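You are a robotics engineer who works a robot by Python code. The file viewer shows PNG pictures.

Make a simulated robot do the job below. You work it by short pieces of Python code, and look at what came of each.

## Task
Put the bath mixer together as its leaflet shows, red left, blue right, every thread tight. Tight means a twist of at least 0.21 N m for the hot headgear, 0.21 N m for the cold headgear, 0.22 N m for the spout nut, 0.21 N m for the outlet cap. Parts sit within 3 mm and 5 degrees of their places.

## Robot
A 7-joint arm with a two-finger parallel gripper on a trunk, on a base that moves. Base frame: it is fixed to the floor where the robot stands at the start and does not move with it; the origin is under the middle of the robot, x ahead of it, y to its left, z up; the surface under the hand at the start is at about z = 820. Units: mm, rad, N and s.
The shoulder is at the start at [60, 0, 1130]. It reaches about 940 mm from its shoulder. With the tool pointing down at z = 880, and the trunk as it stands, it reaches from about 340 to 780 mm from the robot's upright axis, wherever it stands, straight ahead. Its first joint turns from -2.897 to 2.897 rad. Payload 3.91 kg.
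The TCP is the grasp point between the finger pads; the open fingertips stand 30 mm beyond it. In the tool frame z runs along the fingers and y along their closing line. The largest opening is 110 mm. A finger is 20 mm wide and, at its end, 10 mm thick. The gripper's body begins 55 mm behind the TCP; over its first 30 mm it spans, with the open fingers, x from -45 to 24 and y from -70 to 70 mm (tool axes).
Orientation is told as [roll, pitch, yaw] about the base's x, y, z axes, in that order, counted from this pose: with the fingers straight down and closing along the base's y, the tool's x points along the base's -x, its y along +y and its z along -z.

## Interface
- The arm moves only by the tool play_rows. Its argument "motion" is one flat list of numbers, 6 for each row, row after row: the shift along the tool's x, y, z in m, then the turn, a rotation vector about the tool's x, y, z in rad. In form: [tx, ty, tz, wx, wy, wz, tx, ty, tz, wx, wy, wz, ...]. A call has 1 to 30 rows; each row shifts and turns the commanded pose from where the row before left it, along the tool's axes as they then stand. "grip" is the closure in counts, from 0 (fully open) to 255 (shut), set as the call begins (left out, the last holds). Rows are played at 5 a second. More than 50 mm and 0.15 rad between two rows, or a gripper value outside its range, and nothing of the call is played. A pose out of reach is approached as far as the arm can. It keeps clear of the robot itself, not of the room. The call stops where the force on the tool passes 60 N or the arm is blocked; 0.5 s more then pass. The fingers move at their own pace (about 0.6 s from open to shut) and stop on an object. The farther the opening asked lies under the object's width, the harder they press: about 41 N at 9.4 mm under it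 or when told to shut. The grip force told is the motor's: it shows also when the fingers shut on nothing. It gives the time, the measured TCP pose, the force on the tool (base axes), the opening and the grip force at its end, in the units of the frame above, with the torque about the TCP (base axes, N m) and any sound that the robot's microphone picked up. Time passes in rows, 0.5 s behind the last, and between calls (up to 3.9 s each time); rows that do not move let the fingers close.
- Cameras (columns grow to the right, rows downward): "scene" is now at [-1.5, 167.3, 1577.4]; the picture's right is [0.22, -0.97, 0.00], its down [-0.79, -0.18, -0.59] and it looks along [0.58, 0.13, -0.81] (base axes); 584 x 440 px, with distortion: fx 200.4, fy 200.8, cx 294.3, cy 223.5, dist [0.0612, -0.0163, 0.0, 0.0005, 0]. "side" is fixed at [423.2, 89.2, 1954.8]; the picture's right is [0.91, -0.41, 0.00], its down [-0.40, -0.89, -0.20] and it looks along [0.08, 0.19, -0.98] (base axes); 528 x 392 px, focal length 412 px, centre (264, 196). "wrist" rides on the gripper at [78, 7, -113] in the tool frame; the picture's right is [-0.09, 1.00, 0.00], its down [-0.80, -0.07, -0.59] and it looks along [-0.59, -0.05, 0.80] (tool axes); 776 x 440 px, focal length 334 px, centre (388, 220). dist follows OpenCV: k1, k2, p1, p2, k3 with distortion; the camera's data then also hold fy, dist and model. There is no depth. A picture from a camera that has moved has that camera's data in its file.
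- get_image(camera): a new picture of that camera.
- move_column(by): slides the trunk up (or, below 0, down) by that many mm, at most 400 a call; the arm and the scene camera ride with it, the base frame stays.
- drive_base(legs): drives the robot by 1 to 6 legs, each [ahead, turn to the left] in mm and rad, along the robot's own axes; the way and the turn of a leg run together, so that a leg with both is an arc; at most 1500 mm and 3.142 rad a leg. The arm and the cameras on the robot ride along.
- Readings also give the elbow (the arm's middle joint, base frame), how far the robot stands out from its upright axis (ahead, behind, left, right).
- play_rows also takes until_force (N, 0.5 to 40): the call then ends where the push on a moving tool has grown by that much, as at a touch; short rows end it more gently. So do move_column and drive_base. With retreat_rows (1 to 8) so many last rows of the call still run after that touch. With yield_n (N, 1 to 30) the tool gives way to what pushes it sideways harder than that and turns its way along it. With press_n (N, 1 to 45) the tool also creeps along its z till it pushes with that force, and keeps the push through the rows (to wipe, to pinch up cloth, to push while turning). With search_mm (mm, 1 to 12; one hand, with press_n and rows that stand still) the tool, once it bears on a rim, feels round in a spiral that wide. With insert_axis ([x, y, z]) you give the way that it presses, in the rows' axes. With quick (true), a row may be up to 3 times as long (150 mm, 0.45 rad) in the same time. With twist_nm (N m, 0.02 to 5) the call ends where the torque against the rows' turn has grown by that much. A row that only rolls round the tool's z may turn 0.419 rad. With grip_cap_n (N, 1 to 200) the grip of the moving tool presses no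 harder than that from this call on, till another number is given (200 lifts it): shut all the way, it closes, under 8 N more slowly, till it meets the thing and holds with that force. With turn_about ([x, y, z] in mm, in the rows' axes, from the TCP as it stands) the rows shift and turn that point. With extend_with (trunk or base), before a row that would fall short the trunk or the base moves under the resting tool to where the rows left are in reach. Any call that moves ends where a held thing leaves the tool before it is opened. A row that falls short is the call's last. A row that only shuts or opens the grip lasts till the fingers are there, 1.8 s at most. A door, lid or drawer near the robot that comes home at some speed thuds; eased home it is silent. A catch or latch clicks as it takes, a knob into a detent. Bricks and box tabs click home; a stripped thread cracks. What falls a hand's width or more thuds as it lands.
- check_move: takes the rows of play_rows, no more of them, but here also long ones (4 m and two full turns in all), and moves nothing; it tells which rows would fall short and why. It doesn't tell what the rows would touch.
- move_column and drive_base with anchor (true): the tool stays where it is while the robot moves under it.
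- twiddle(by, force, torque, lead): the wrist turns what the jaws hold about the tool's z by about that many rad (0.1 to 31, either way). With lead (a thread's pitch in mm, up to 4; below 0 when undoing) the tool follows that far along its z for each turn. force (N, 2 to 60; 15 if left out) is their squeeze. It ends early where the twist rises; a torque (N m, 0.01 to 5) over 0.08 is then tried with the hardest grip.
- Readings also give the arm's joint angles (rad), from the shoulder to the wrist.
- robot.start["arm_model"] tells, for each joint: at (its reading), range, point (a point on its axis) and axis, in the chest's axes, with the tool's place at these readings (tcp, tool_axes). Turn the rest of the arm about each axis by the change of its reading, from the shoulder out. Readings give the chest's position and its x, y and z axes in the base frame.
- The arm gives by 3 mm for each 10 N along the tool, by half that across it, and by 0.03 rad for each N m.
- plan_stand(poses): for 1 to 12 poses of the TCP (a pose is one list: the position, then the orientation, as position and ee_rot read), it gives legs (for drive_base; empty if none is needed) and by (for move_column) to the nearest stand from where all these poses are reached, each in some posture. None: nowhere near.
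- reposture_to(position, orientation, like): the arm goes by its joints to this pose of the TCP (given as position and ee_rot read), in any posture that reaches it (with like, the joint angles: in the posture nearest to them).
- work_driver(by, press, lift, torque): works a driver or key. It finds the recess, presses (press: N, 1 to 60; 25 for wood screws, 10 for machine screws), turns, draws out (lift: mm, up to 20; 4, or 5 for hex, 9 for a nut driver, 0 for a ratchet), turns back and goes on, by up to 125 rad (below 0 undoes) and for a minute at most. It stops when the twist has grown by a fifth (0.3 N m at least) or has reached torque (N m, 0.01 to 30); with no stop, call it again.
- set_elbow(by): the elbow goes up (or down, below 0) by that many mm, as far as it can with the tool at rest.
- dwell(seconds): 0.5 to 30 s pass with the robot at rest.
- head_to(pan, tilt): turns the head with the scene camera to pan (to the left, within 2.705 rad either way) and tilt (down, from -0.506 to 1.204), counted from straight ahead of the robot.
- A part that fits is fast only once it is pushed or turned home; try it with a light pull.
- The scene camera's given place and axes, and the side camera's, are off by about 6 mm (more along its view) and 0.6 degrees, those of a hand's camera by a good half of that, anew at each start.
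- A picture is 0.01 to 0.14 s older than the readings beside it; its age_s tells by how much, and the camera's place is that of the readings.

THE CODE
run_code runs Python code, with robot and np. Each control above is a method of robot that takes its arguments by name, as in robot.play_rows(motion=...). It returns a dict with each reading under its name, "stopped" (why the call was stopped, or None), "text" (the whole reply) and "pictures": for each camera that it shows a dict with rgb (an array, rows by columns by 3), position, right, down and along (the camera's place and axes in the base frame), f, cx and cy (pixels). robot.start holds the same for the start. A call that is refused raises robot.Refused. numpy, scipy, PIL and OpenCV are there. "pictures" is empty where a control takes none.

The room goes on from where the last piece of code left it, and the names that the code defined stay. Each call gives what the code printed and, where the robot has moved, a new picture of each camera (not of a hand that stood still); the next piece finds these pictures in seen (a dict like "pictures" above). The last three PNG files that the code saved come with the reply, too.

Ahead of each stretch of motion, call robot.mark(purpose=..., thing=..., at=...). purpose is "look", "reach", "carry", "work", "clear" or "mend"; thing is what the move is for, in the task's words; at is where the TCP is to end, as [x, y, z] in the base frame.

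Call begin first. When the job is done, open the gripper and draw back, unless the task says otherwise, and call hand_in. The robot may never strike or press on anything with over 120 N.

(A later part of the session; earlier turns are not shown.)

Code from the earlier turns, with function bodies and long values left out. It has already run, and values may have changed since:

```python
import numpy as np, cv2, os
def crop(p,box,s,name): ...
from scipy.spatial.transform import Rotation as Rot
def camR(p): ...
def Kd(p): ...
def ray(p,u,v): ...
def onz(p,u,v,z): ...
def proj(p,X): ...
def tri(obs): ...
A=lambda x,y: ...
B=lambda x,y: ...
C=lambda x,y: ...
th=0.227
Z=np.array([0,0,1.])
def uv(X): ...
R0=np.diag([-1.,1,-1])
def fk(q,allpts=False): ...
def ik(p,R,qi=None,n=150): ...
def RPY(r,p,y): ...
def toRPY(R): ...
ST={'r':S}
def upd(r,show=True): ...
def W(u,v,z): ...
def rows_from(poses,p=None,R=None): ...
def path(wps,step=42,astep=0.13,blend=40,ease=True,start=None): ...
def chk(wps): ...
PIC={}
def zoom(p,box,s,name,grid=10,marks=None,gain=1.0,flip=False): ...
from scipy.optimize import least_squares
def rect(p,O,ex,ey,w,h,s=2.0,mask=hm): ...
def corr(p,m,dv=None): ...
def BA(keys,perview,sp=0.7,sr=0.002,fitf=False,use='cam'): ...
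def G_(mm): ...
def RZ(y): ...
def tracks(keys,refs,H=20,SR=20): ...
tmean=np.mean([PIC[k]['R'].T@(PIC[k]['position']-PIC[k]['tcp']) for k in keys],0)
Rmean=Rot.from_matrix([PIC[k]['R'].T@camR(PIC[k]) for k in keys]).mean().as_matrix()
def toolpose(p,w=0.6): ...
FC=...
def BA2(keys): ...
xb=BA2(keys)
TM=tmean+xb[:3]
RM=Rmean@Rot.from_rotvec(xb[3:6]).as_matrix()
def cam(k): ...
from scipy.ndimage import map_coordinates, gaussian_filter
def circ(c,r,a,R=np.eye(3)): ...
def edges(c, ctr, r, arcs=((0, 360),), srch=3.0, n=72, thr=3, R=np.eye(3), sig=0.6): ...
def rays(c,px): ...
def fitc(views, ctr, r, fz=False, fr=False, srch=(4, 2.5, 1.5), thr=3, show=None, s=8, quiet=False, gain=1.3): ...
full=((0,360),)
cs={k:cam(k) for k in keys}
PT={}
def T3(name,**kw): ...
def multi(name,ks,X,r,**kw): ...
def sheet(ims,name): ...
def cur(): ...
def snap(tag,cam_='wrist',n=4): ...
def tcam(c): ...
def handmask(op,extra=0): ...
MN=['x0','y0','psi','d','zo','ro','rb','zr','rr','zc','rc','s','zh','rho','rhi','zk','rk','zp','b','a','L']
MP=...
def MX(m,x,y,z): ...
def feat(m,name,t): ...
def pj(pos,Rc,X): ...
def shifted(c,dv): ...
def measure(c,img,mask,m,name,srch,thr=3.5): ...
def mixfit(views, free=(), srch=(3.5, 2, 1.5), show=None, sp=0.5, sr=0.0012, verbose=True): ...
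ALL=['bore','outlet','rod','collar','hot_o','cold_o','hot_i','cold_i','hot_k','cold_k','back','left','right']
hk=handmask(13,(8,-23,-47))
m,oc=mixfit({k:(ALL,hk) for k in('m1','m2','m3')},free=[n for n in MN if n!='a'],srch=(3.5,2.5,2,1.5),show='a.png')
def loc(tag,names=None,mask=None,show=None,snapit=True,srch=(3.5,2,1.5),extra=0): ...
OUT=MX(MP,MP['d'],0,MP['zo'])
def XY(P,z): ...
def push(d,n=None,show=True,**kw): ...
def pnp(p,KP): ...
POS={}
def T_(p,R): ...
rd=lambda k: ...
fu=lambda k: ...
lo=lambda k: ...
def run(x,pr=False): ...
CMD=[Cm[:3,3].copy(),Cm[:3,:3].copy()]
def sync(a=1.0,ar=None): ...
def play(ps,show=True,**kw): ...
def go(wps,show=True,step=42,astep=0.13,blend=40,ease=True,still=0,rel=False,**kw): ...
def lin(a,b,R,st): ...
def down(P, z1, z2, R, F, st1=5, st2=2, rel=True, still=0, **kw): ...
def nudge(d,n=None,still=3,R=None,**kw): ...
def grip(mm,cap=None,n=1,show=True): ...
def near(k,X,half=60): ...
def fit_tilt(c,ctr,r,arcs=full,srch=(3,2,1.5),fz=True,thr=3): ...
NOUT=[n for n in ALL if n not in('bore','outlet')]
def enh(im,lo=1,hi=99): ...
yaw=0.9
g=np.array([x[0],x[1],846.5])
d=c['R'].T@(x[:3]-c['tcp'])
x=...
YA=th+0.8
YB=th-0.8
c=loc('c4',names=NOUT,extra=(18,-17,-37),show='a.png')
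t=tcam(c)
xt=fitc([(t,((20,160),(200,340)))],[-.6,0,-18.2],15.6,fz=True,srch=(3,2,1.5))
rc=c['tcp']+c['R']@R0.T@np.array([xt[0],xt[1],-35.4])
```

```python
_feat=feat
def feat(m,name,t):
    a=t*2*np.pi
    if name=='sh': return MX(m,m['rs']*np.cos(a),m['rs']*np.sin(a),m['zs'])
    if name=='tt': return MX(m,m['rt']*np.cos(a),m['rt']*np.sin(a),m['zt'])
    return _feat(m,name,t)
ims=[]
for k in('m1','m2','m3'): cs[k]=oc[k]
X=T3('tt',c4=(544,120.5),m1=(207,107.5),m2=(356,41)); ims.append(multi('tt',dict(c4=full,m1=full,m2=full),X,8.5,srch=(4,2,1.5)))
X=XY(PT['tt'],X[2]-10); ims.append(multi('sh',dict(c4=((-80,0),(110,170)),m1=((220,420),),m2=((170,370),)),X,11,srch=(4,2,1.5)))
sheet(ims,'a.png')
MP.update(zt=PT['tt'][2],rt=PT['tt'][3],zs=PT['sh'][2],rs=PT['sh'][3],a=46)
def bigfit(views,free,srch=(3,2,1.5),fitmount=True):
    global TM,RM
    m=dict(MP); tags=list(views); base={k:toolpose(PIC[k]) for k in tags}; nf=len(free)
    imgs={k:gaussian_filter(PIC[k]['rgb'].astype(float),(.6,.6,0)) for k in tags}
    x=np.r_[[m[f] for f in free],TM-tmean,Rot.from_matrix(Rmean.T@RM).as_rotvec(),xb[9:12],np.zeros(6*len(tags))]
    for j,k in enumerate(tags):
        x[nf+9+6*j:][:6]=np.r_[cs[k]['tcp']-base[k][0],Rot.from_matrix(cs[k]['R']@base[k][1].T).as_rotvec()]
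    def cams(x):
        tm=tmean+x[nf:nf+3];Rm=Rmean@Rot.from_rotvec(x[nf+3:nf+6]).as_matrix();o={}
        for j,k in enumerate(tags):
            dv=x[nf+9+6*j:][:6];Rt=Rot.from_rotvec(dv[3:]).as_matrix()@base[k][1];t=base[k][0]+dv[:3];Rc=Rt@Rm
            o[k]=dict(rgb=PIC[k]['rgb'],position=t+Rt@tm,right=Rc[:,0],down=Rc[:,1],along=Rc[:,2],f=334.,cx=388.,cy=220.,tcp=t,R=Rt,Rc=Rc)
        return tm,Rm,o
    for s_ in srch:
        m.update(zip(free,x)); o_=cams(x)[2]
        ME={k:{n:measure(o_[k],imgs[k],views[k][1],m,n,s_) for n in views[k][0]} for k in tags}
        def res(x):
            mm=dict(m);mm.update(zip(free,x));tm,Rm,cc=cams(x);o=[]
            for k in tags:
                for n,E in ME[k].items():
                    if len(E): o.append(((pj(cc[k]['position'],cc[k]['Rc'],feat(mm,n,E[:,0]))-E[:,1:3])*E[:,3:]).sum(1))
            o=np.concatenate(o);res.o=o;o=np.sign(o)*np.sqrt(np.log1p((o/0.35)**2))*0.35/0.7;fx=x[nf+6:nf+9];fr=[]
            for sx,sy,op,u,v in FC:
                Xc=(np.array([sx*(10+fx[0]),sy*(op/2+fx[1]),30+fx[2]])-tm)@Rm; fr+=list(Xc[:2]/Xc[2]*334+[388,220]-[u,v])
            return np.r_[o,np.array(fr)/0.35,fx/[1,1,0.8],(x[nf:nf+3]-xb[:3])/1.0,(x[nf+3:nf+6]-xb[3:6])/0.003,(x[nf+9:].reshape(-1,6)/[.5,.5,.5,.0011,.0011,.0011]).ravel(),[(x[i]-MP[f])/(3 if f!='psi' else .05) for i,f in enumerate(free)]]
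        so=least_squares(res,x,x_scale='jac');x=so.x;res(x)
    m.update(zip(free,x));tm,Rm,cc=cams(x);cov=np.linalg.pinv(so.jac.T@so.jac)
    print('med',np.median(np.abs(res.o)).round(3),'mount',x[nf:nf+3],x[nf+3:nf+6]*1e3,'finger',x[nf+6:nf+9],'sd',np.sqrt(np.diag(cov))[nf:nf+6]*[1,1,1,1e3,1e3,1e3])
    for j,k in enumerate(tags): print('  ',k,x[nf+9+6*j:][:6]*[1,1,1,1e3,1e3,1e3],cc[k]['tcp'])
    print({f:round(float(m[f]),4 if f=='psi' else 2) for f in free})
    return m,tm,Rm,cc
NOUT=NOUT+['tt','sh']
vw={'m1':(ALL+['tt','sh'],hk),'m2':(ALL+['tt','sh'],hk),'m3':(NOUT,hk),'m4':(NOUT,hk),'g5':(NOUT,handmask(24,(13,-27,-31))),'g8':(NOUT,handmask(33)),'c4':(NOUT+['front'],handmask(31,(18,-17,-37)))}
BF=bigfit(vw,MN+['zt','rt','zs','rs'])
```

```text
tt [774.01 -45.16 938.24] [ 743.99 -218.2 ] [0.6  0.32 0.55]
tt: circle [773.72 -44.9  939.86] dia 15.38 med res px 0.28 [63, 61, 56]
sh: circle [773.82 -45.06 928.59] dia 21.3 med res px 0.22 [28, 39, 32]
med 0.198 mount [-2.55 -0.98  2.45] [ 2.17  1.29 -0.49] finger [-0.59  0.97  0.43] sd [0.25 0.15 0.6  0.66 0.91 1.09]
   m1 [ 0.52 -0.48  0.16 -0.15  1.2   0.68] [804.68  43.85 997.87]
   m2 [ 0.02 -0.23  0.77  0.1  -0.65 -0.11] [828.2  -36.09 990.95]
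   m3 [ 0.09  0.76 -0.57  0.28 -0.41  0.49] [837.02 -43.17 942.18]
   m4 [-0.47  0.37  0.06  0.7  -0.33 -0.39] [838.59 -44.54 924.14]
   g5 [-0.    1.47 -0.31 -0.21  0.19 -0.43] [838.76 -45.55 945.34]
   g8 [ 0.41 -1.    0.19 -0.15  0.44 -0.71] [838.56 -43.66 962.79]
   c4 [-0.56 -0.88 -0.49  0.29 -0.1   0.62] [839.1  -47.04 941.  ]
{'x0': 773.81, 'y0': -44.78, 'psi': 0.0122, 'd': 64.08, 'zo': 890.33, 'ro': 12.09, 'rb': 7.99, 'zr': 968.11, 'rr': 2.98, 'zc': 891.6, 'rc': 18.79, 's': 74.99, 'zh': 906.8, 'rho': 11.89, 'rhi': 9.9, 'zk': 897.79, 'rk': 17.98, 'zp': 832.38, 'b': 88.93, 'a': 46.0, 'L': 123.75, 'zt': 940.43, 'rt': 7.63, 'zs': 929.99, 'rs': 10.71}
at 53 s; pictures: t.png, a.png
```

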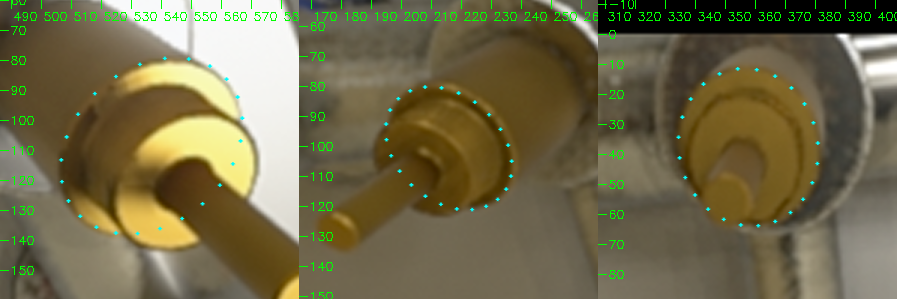

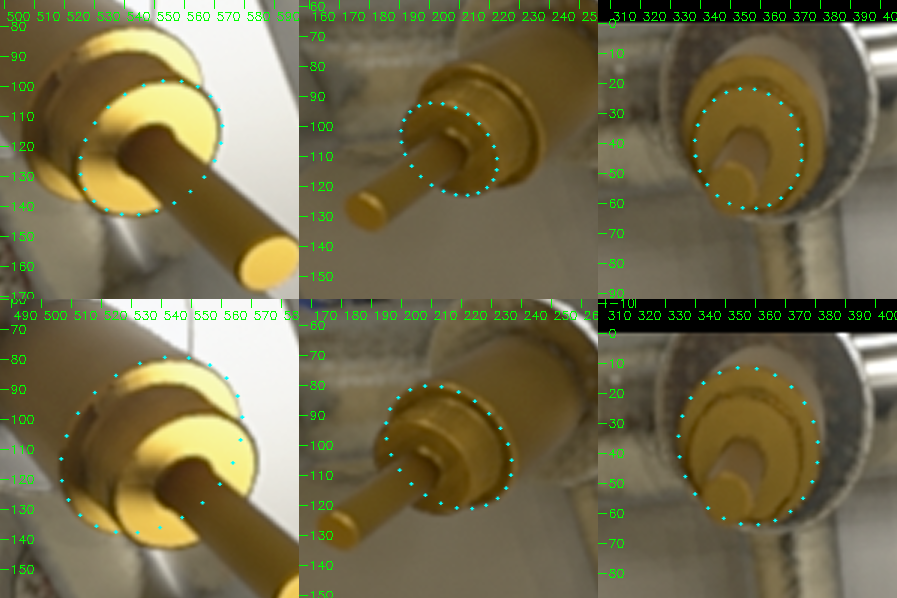

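```python
MP.update(BF[0]);TM,RM=BF[1],BF[2];DV={}
for k,v in BF[3].items(): cs[k]=v
ST['fused']=(ST['r'],cs['c4']['tcp'],cs['c4']['R'])
OUT=MX(MP,MP['d'],0,MP['zo']); POST=MX(MP,0,0,MP['zc']); HOT=MX(MP,0,MP['s'],MP['zh']); COLD=MX(MP,0,-MP['s'],MP['zh']); print(OUT,POST,HOT,COLD)
NOUT=NOUT+['front']
t=tcam(cs['c4']); xt=fitc([(t,((20,160),(200,340)))],[-.6,0,-18.2],15.6,fz=True,srch=(3,2,1.5))
off=RZ(YA)@R0.T@np.array([xt[0],xt[1],0])
go([(XY(OUT,938)-off+[0,0.4,0],RZ(YA)),(XY(OUT,932)-off+[0,0.4,0],RZ(YA))],step=3,blend=0,ease=False,rel=True)
c=loc('c5',names=NOUT,extra=(18,-17,-37))
rc=c['tcp']+c['R']@R0.T@np.array([xt[0],xt[1],-35.4]); print('cap bottom - outlet',rc-OUT)
```

```text
[837.89 -43.99 890.33] [773.81 -44.78 891.6 ] [772.89  30.21 906.8 ] [ 774.73 -119.76  906.8 ]
circle [ -0.84   0.07 -18.2 ] dia 31.04 med res px 0.2 [50]
t 53.7 stop: None pos [838.6, -42.7, 931.2] rot [0.003, 0.001, 1.025] F [0.4, 0.5, -0.3] T [0.02, 0.0, 0.01] open 31.0 ff 12.7
   > joints allow a turn about the tool's z of: [4.363, -2.269]
   meas-aim [ 0.22  0.22 -0.8 ] [ 0.7   3.08 -2.  ] q [0.579, 0.956, 0.456, 1.035, -0.391, 1.229, -0.969]
n 347 med px 0.31
   c5 [ 0.02  0.17 -0.52  1.08  0.17  0.21]
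   tcp [838.5  -42.07 931.16] rpy mrad [   3.29    1.09 1027.48]
cap bottom - outlet [0.   1.27 5.43]
at 54 s; pictures: scene, wrist, side
```

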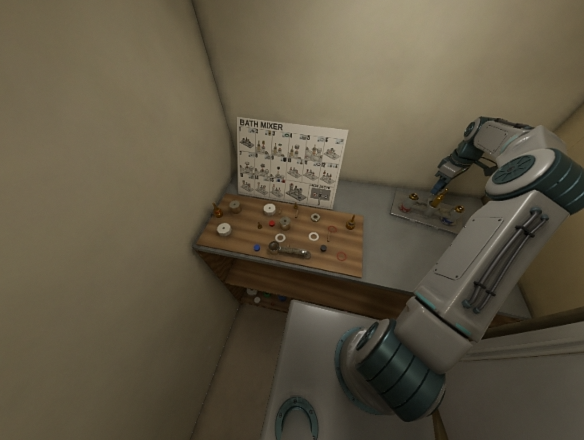

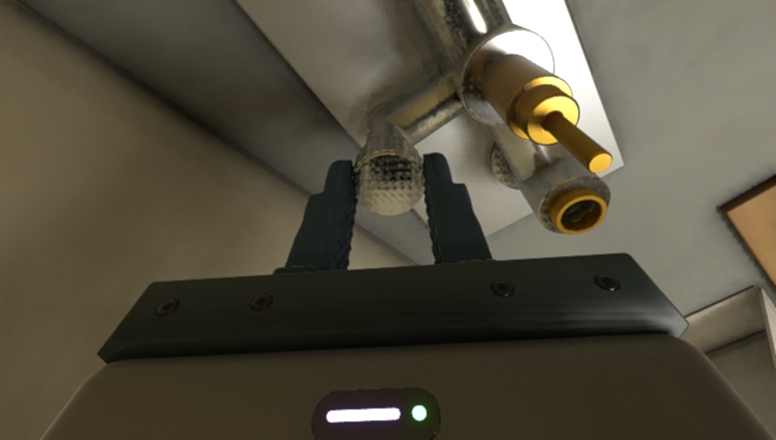

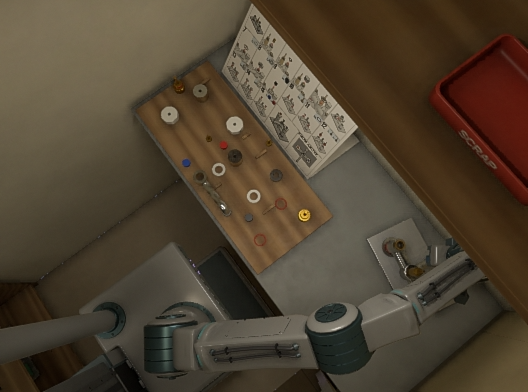

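```python
a=CMD[0]+[0,-0.9,-4.0]
ps=lin(CMD[0],a,CMD[1],1.4)+lin(a,a-10*Z,CMD[1],1.2)
play(ps,until_force=3)
c=loc('c6',names=NOUT,extra=(18,-17,-37))
t=tcam(c); xt=fitc([(t,((20,160),(200,340)))],[-.8,0,-18.2],15.6,fz=True,srch=(3,2,1.5))
rc=c['tcp']+c['R']@R0.T@np.array([xt[0],xt[1],-35.4]); print('cap bottom - outlet',rc-OUT)
zoom(c,(330,100,450,220),7,'b.png',gain=1.4)
```

```text
t 55.1 stop: stopped in row 5: the force on the tool changed by as much as was asked; the commanded pose now lies on the row's line, as far along as the tool got pos [837.4, -42.2, 928.7] rot [0.003, -0.001, 1.025] F [0.1, 0.8, 0.6] T [0.01, 0.0, -0.02] open 31.0 ff 12.6
   > joints allow a turn about the tool's z of: [4.538, -2.269]
   > stopped in row 5: the force on the tool changed by as much as was asked; the commanded pose now lies on the row's line, as far along as the tool got
n 347 med px 0.34
   c6 [ 0.34 -0.75 -0.74 -0.05  0.1   0.56]
   tcp [838.21 -42.13 928.45] rpy mrad [   3.33    0.59 1028.29]
circle [ -0.9  -0.  -18.2] dia 31.2 med res px 0.13 [48]
cap bottom - outlet [-0.24  1.13  2.72]
at 55 s; pictures: scene, wrist, side, b.png
```

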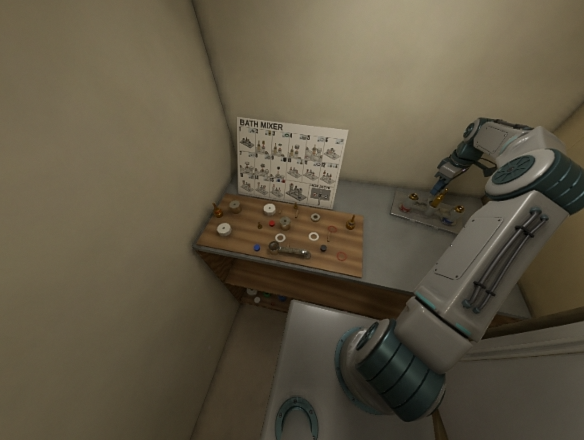

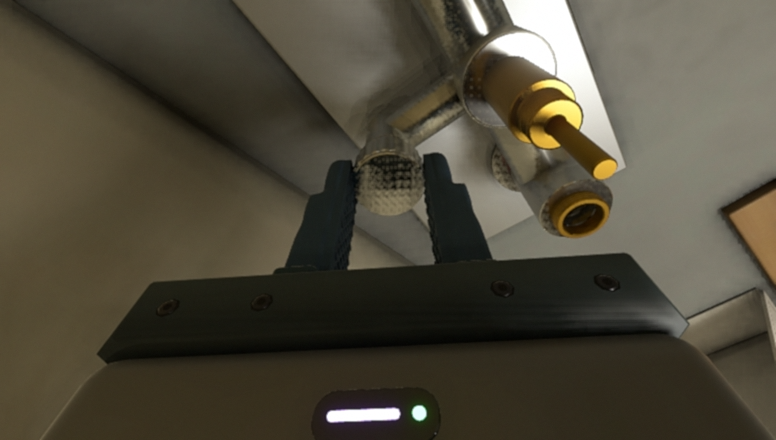

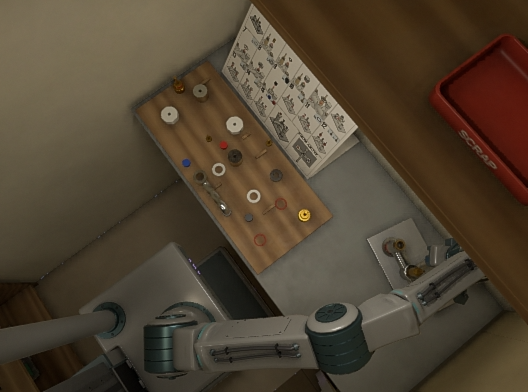

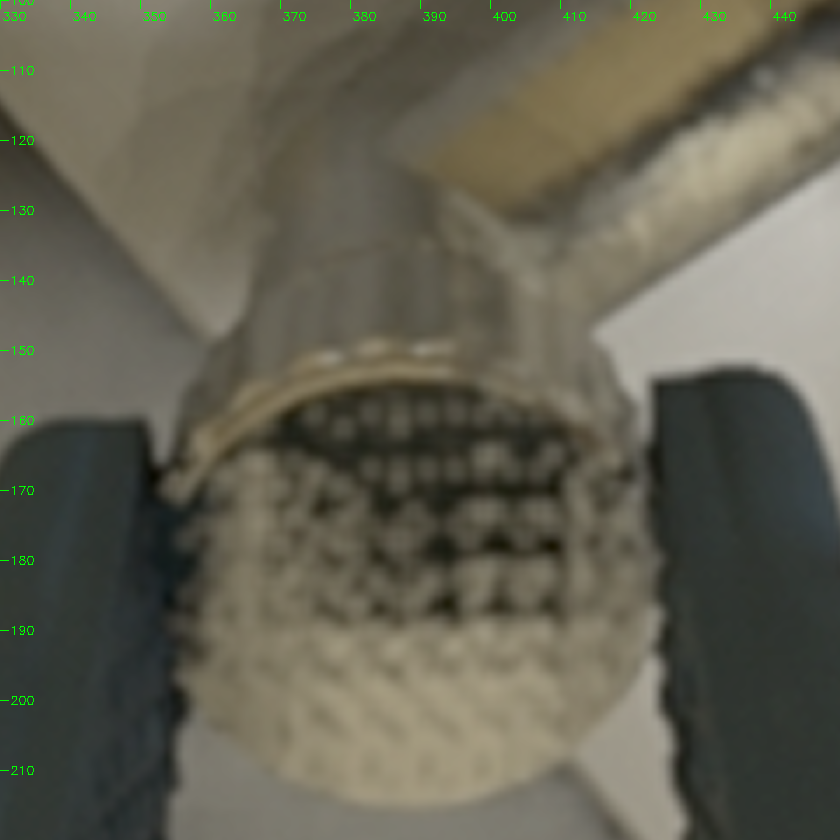

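```python
CMD[0]=cur()[0]
robot.mark(purpose='work',thing='outlet cap',at=XY(OUT,924).tolist())
def resync(): 
    p,R=cur(); CMD[0]=p; CMD[1]=R
r=upd(robot.play_rows(motion=[0.]*12,press_n=8,search_mm=3))
c=loc('c7',names=NOUT,extra=(18,-17,-37))
t=tcam(c); xt=fitc([(t,((20,160),(200,340)))],[-.8,0,-18.2],15.6,fz=True,srch=(3,2,1.5))
rc=c['tcp']+c['R']@R0.T@np.array([xt[0],xt[1],-35.4]); print('cap bottom - outlet',rc-OUT)
zoom(c,(330,100,450,220),7,'b.png',gain=1.4)
```

```text
t 60.9 stop: stopped in row 2: it sank and bears again, or is held from two sides; the commanded pose is now the measured one pos [838.9, -42.1, 926.3] rot [0.009, 0.003, 1.037] F [-2.7, -1.2, 2.3] T [-0.04, 0.03, -0.05] open 31.0 ff 12.2
   > mean force: [0.6, -0.54, 6.76]
   > joints allow a turn about the tool's z of: [4.538, -2.269]
   > the tool went since the first touch: [0.9, 0.7, -2.3]
   > stopped in row 2: it sank and bears again, or is held from two sides; the commanded pose is now the measured one
n 331 med px 0.35
   c7 [-0.52 -0.45 -0.26  0.82 -0.04  0.56]
   tcp [838.99 -41.72 925.89] rpy mrad [   9.92    3.83 1038.18]
circle [ -0.77   0.05 -18.2 ] dia 31.42 med res px 0.15 [47]
cap bottom - outlet [0.3  1.69 0.16]
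at 61 s; pictures: scene, wrist, side, b.png
```

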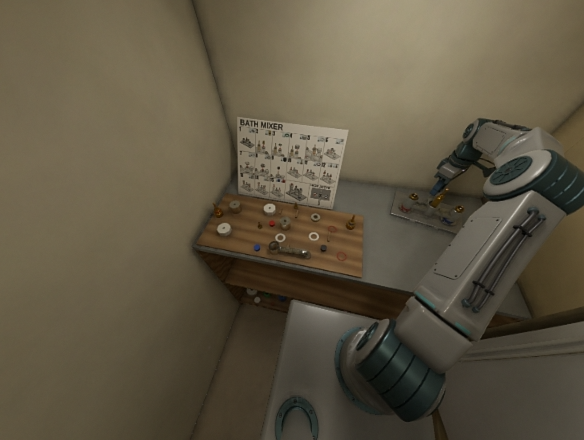

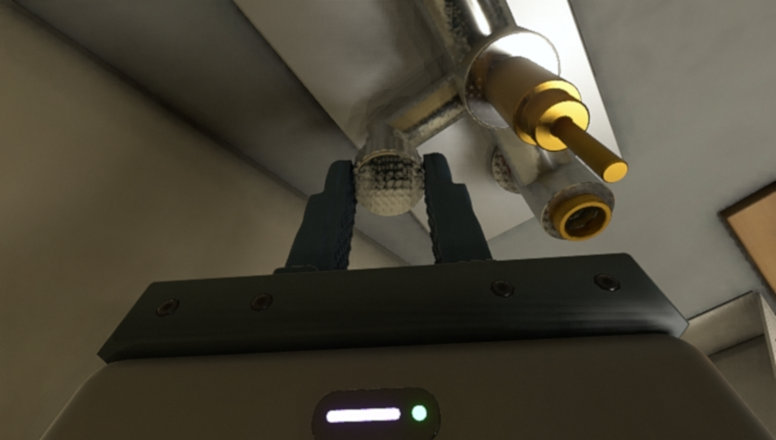

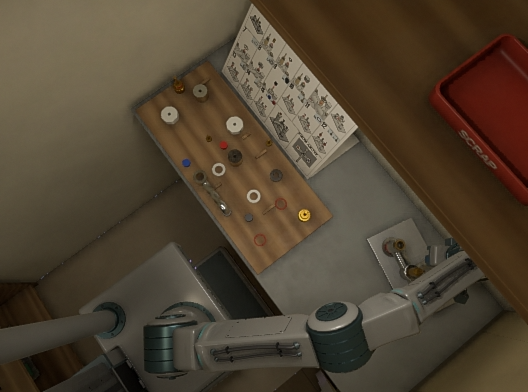

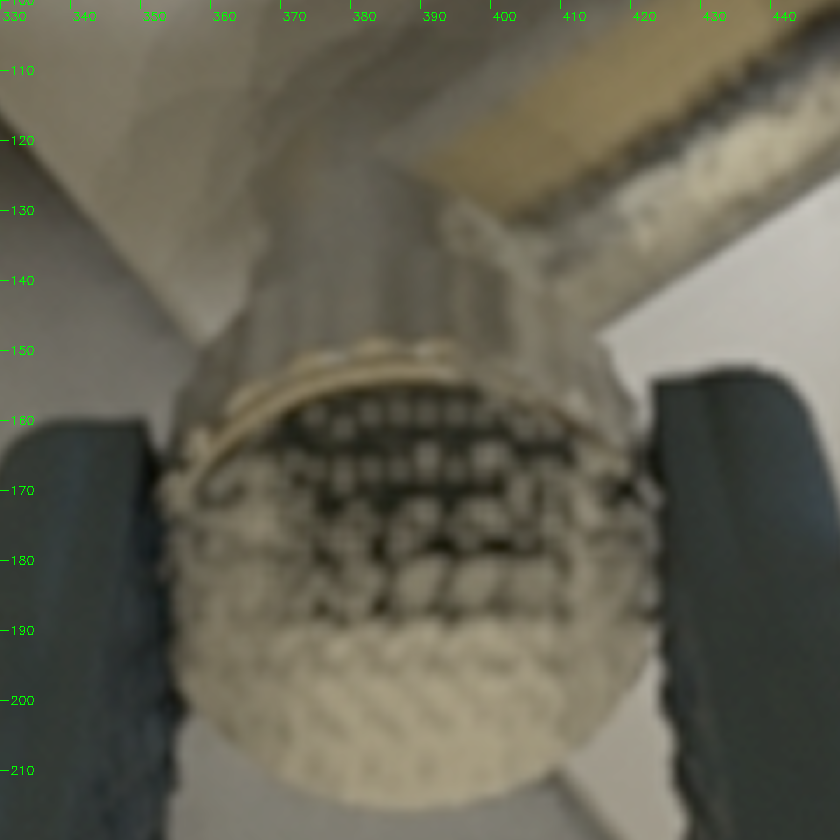

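```python
CMD[0],CMD[1]=cur()
a=CMD[0]+[-0.3,-1.7,0.2]
ps=lin(CMD[0],a,RZ(YA+0.01),0.9)+[(a,RZ(YA+0.01))]+lin(a,a-8*Z,RZ(YA+0.01),1.0)
play(ps,until_force=4)
c=loc('c8',names=NOUT,extra=(18,-17,-37))
t=tcam(c); xt=fitc([(t,((20,160),(200,340)))],[-.8,0,-18.2],15.6,fz=True,srch=(3,2,1.5))
rc=c['tcp']+c['R']@R0.T@np.array([xt[0],xt[1],-35.4]); print('cap bottom - outlet',rc-OUT)
```

```text
t 62.8 stop: stopped in row 7: the force on the tool changed by as much as was asked; the commanded pose now lies on the row's line, as far along as the tool got pos [838.8, -42.1, 926.3] rot [0.004, 0.0, 1.038] F [-2.8, 2.3, -0.2] T [0.04, 0.04, 0.0] open 31.1 ff 11.8
   > joints allow a turn about the tool's z of: [4.538, -2.269]
   > stopped in row 7: the force on the tool changed by as much as was asked; the commanded pose now lies on the row's line, as far along as the tool got
n 325 med px 0.34
   c8 [-0.2  -0.61 -0.25  0.73 -0.47  0.77]
   tcp [838.87 -41.7  925.87] rpy mrad [   4.2    -0.28 1038.69]
circle [ -0.78   0.01 -18.2 ] dia 31.3 med res px 0.08 [47]
cap bottom - outlet [0.45 1.71 0.14]
at 63 s; pictures: scene, wrist, side
```

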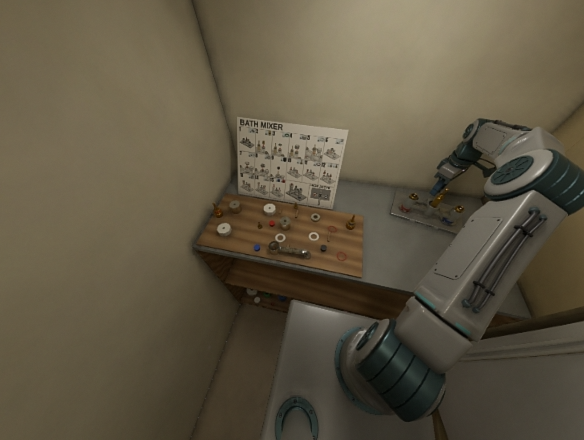

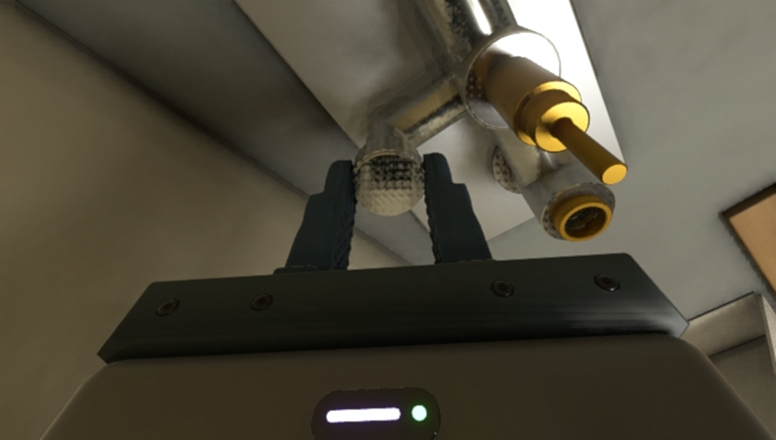

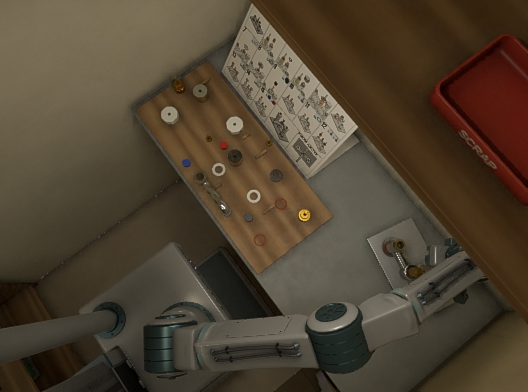

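```python
def turnrows(ang,n,ctr=(0,0),dz=0,first=None):
    # rows that roll about the tool's z through ctr (tool x,y in mm); ang>0 is clockwise from above
    w=np.ones(n)
    if n>=4: w[0]=0.6;w[-1]=0.6
    w/=w.sum(); out=[]; c_=np.array([ctr[0],ctr[1],0.])
    for i,f in enumerate(w):
        Rr=Rot.from_rotvec([0,0,ang*f]).as_matrix(); t=c_-Rr@c_+[0,0,dz*f]
        if i==0 and first is not None: t=t+first
        out+=list(t/1000)+[0,0,ang*f]
    return [float(a) for a in out]
back=cur()[1].T@np.array([0.3,1.2,0])
r=upd(robot.play_rows(motion=turnrows(1.6,8,(1.4,0),first=back),press_n=4,twist_nm=0.15))
c=loc('c9',names=NOUT,extra=(18,-17,-37),show='a.png')
t=tcam(c); xt=fitc([(t,((20,160),(200,340)))],[-.8,0,-18.2],15.6,fz=True,srch=(3,2,1.5))
rc=c['tcp']+c['R']@R0.T@np.array([xt[0],xt[1],-35.4]); print('cap bottom - outlet',rc-OUT)
zoom(c,(330,100,450,220),7,'b.png',gain=1.4)
```

```text
t 64.8 stop: None pos [839.9, -45.2, 926.9] rot [0.004, -0.005, -0.567] F [-2.8, 1.3, 4.2] T [-0.04, 0.01, 0.02] open 31.1 ff 12.5
   > joints allow a turn about the tool's z of: [2.793, -3.84]
n 354 med px 0.3
   c9 [ 0.54  0.97 -0.36  0.21  1.51  2.5 ]
   tcp [839.49 -45.35 926.06] rpy mrad [   3.04   -3.08 -564.33]
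circle [ -0.68  -0.1  -18.2 ] dia 31.43 med res px 0.22 [47]
cap bottom - outlet [ 1.13 -1.04  0.33]
at 65 s; pictures: scene, wrist, side, a.png, b.png
```

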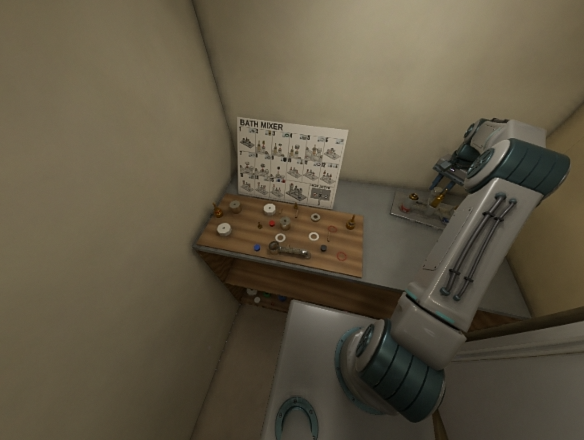

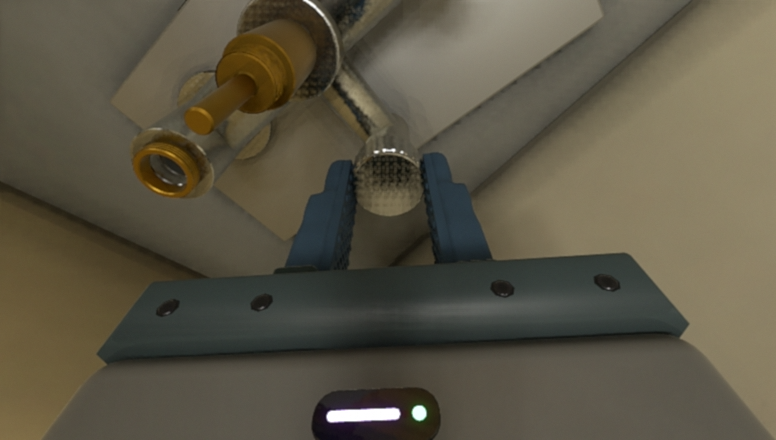

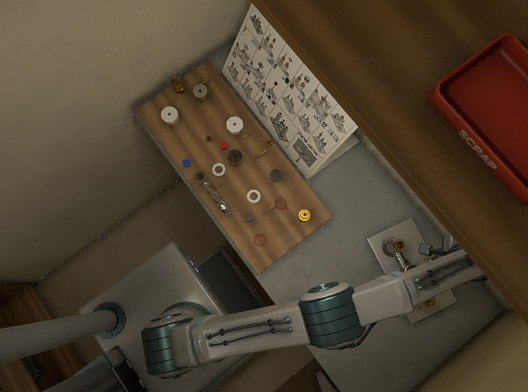

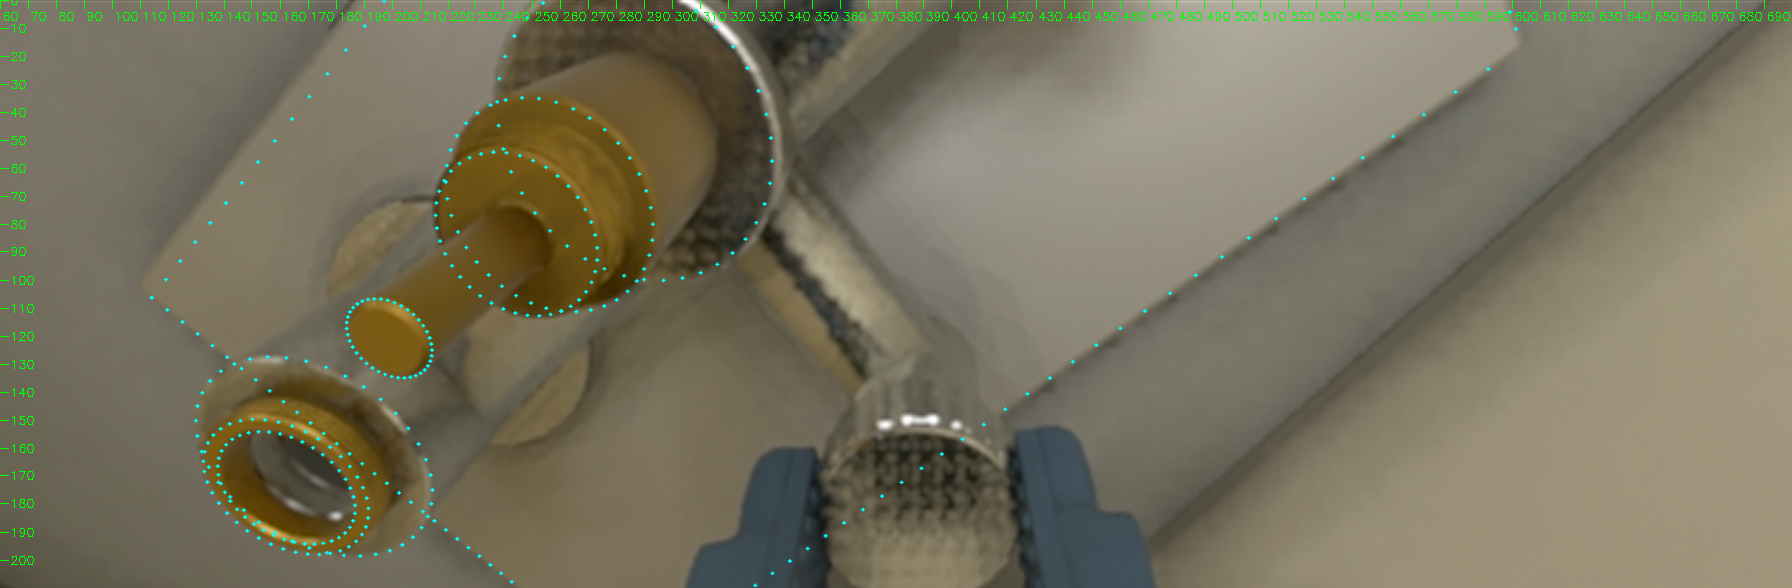

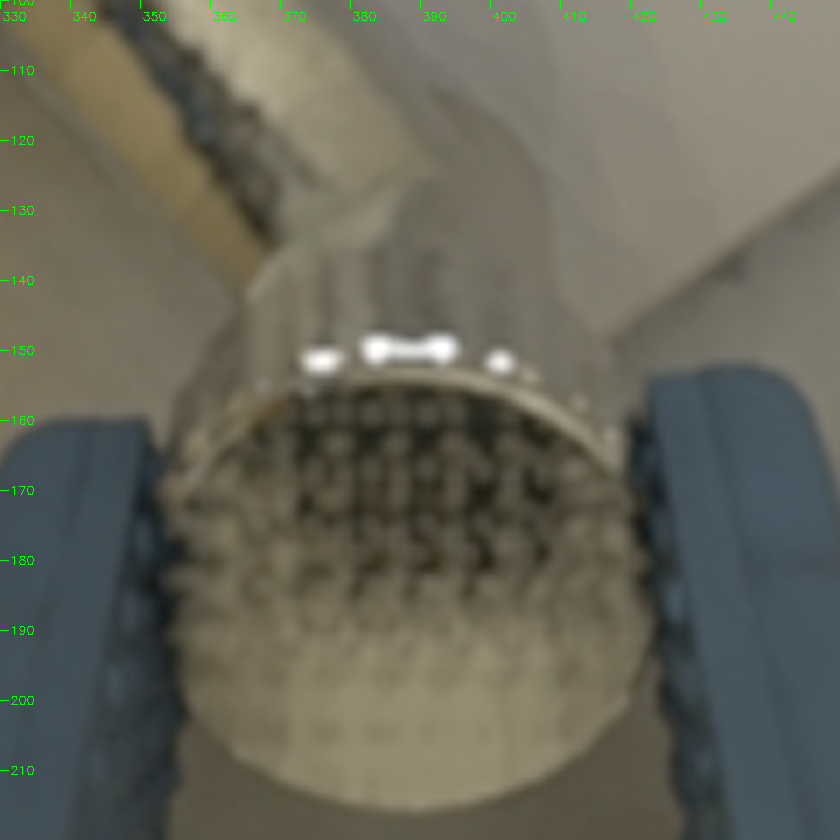

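```python
print(ST['r']['text'])
c=cs['c9']; d=c['R'].T@(XY(OUT,c['tcp'][2])-c['tcp']); print(d)
r=upd(robot.play_rows(motion=[0,0,-0.002,0,0,0],grip=G_(41)))
c=loc('c10',names=[n for n in NOUT if n!='front'],extra=(18,-17,-37))
x=fitc([(c,full)],XY(OUT,907.8),15.6,fz=True,srch=(4,2,1.5),show='a.png'); print(x[:3]-OUT)
```

```text
time: 64.8
position: [839.9, -45.2, 926.9]
ee_rot: [0.004, -0.005, -0.567]
ft_force: [-2.8, 1.3, 4.2]
torque: [-0.04, 0.01, 0.02]
opening: 31.1
finger_force: 12.5
joint angles: [0.421, 0.927, 0.103, 1.037, -0.087, 1.178, 0.466]
elbow: [503.3, -10.1, 1229.9]
joints allow a turn about the tool's z of: [2.793, -3.84]
trunk travel left (down, up): [-476.0, 134.0]
robot x, y, heading: [122.0, 36.9, 0.227]
stands out: [736.0, 258.0, 259.0, 296.0]
chest position: [123.5, 38.2, 1030.9]
chest axes: [[0.9753, 0.2209, 0.0004], [-0.2209, 0.9753, -0.0003], [-0.0005, 0.0002, 1.0]]
head pan, tilt: [0.225, 0.937]
[ 2.08  0.29 -0.01]
t 65.4 stop: None pos [841.9, -44.5, 925.4] rot [0.004, -0.003, -0.568] F [0.6, 0.1, 0.3] T [0.0, -0.02, -0.01] open 41.0 ff 0.1
   > joints allow a turn about the tool's z of: [2.793, -3.84]
n 353 med px 0.29
   c10 [ 0.02 -0.08  0.57 -1.29  0.05  1.6 ]
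   tcp [840.57 -45.02 925.82] rpy mrad [   2.65   -3.13 -566.91]
circle [838.96 -44.99 907.8 ] dia 31.46 med res px 0.18 [69]
[ 1.07 -1.   17.47]
at 65 s; pictures: scene, wrist, side, a.png
```

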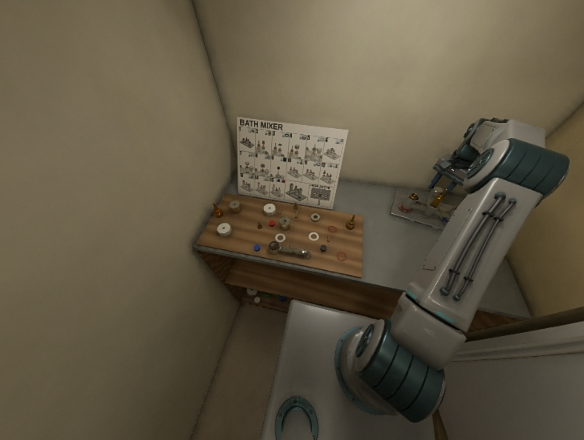

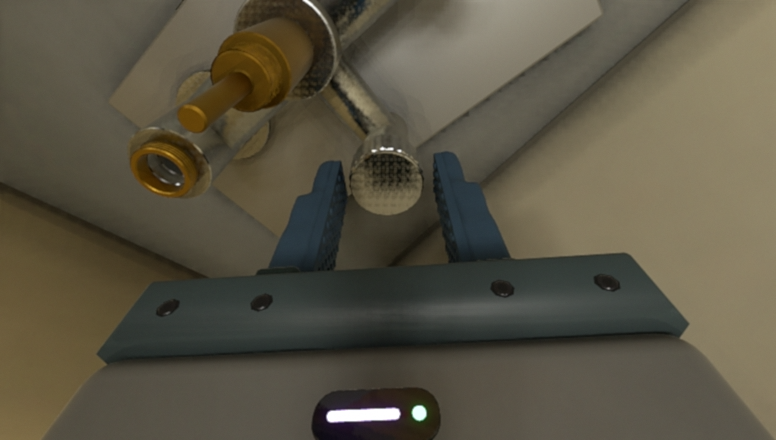

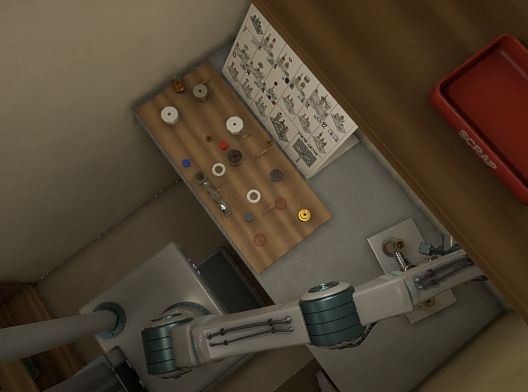

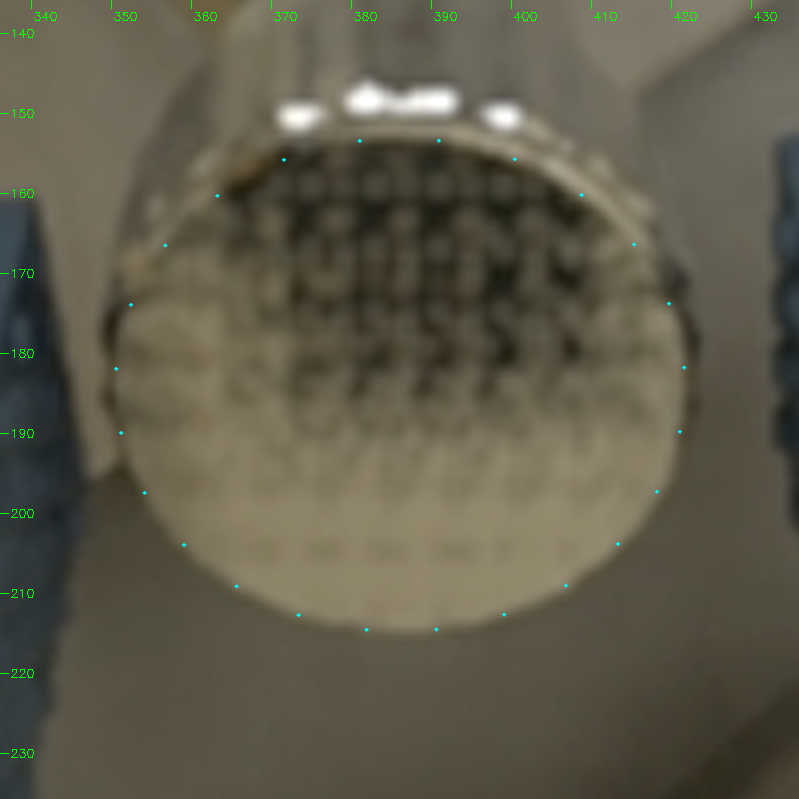

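```python
CMD[0],CMD[1]=cur()
def windto(P,y0,y1,da=0.4,**kw):
    n=int(np.ceil(abs(y1-y0)/da)); a=CMD[0].copy(); ps=[]
    ps.append((a+(P-a)*0.5,RZ(y0+(y1-y0)*0.12/abs(y1-y0))))
    y0=y0+(y1-y0)*0.12/abs(y1-y0)
    ps.append((P.copy(),RZ(y0+np.sign(y1-y0)*0.14))); y0=y0+np.sign(y1-y0)*0.14
    n=int(np.ceil(abs(y1-y0)/da))
    ps+=[(P.copy(),RZ(y0+(y1-y0)*i/n)) for i in range(1,n+1)]
    return play(ps,**kw)
windto(XY(OUT,925.8),YB,YA)
c=loc('c11',names=[n for n in NOUT if n!='front'],extra=(18,-17,-37))
x=fitc([(c,full),(cs['c10'],full)],XY(OUT,908.5),15.6,srch=(5,2,1.5),show='a.png',s=6); print(x[:3]-OUT)
```

```text
t 67.1 stop: None pos [838.2, -44.5, 925.8] rot [-0.002, 0.004, 1.032] F [-0.2, 0.0, -0.3] T [0.01, 0.02, -0.02] open 41.0 ff 0.0
   > joints allow a turn about the tool's z of: [4.538, -2.269]
n 334 med px 0.35
   c11 [-0.09  0.12  0.29  0.95 -0.85  0.15]
   tcp [837.7  -44.13 925.58] rpy mrad [  -0.2     1.64 1031.65]
circle [837.41 -44.02 910.69] dia 30.67 med res px 0.35 [65, 69]
[-0.48 -0.02 20.36]
at 67 s; pictures: scene, wrist, side, a.png
```

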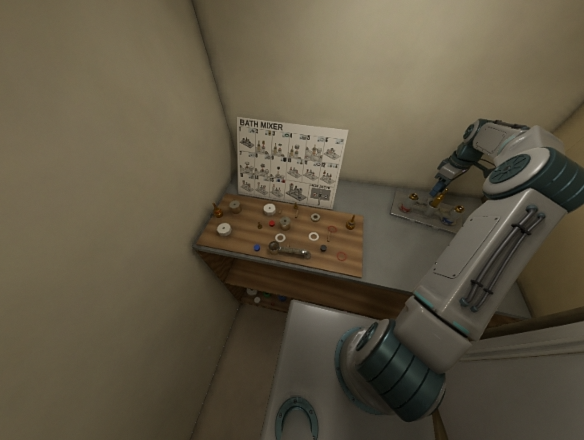

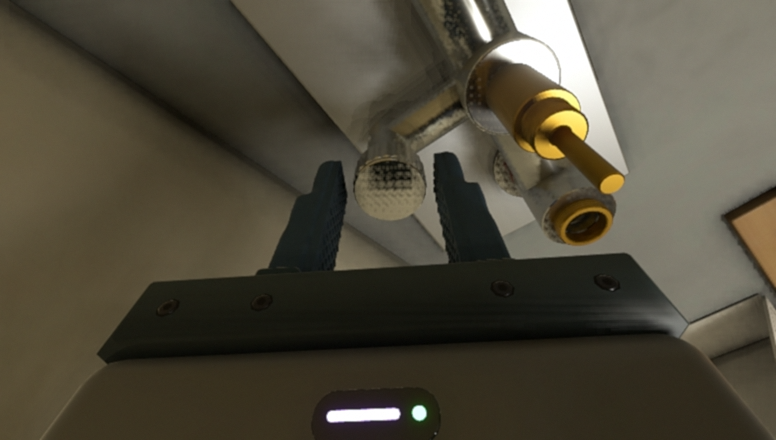

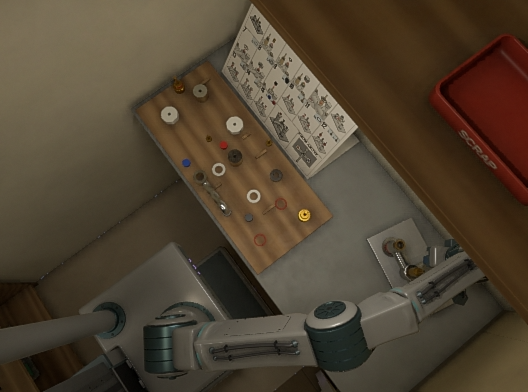

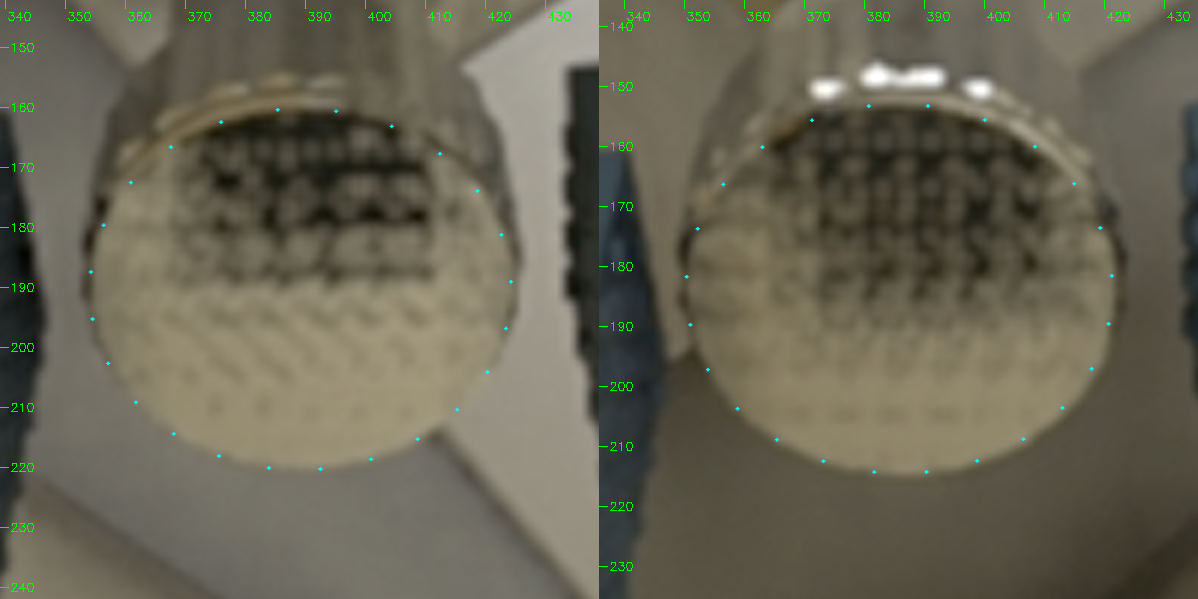

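```python
NF=[n for n in NOUT if n!='front']
def zfit(c,P,z0,r,arcs=full,srch=(3,2,1.5)):
    x=fitc([(c,arcs)],XY(P,z0),r,fz=True,srch=srch,quiet=True)
    d=x[:3]-c['position']; s=((P[:2]-c['position'][:2])@d[:2])/(d[:2]@d[:2]); X=c['position']+d*s
    print('   top if centred',X,'dia',round(2*x[3]*s,2)); return X[2]
def stroke(P,z,y0,y1,op,cap=15,tw=0.15,press=3,n=7,first=False):
    grip(0,cap=cap,show=False)
    r=upd(robot.play_rows(motion=turnrows(y0-y1,n),press_n=press,twist_nm=tw))
    return r
def release(op,up=1.5):
    r=upd(robot.play_rows(motion=[0,0,-up/1000,0,0,0],grip=G_(op)),False); return r
ztop=910.7
for i in range(2):
    r=stroke(OUT,925.8,YA,YB,41)
    if r['stopped']: break
    release(41); c=loc(f'c12_{i}',names=NF,extra=(18,-15,-37)); ztop=zfit(c,OUT,ztop,15.35)
    CMD[0],CMD[1]=cur(); windto(XY(OUT,925.5),YB,YA)
```

```text
t 70.4 stop: None pos [838.0, -44.0, 925.3] rot [0.0, 0.0, -0.579] F [0.6, -0.2, 2.5] T [0.0, -0.02, 0.06] open 31.2 ff 12.6
   > joints allow a turn about the tool's z of: [2.967, -3.84]
n 337 med px 0.27
   c12_0 [ 0.03 -0.76  0.76 -0.61 -0.04  1.61]
   tcp [838.23 -44.21 926.35] rpy mrad [  -0.77   -0.31 -567.54]
   top if centred [837.87 -44.01 909.92] dia 30.86
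t 72.8 stop: None pos [837.7, -44.2, 925.3] rot [0.0, 0.0, 1.028] F [0.1, -0.5, 0.3] T [-0.03, 0.01, -0.02] open 40.7 ff 0.1
   > joints allow a turn about the tool's z of: [4.538, -2.269]
t 76.0 stop: None pos [837.8, -43.5, 924.4] rot [0.0, 0.001, -0.584] F [0.4, 0.2, 3.3] T [0.0, 0.01, 0.02] open 31.2 ff 12.8
   > joints allow a turn about the tool's z of: [2.967, -3.84]
n 348 med px 0.27
   c12_1 [ 0.25  0.04  0.78 -0.72 -0.25  1.08]
   tcp [837.47 -43.81 924.58] rpy mrad [  -0.73    1.61 -574.39]
   top if centred [837.85 -44.04 909.52] dia 30.9
t 78.3 stop: None pos [836.4, -43.8, 925.4] rot [0.001, 0.0, 1.027] F [0.2, 0.4, -0.2] T [-0.01, 0.02, 0.03] open 40.8 ff 0.0
   > joints allow a turn about the tool's z of: [4.538, -2.269]
at 78 s; pictures: scene, wrist, side
```

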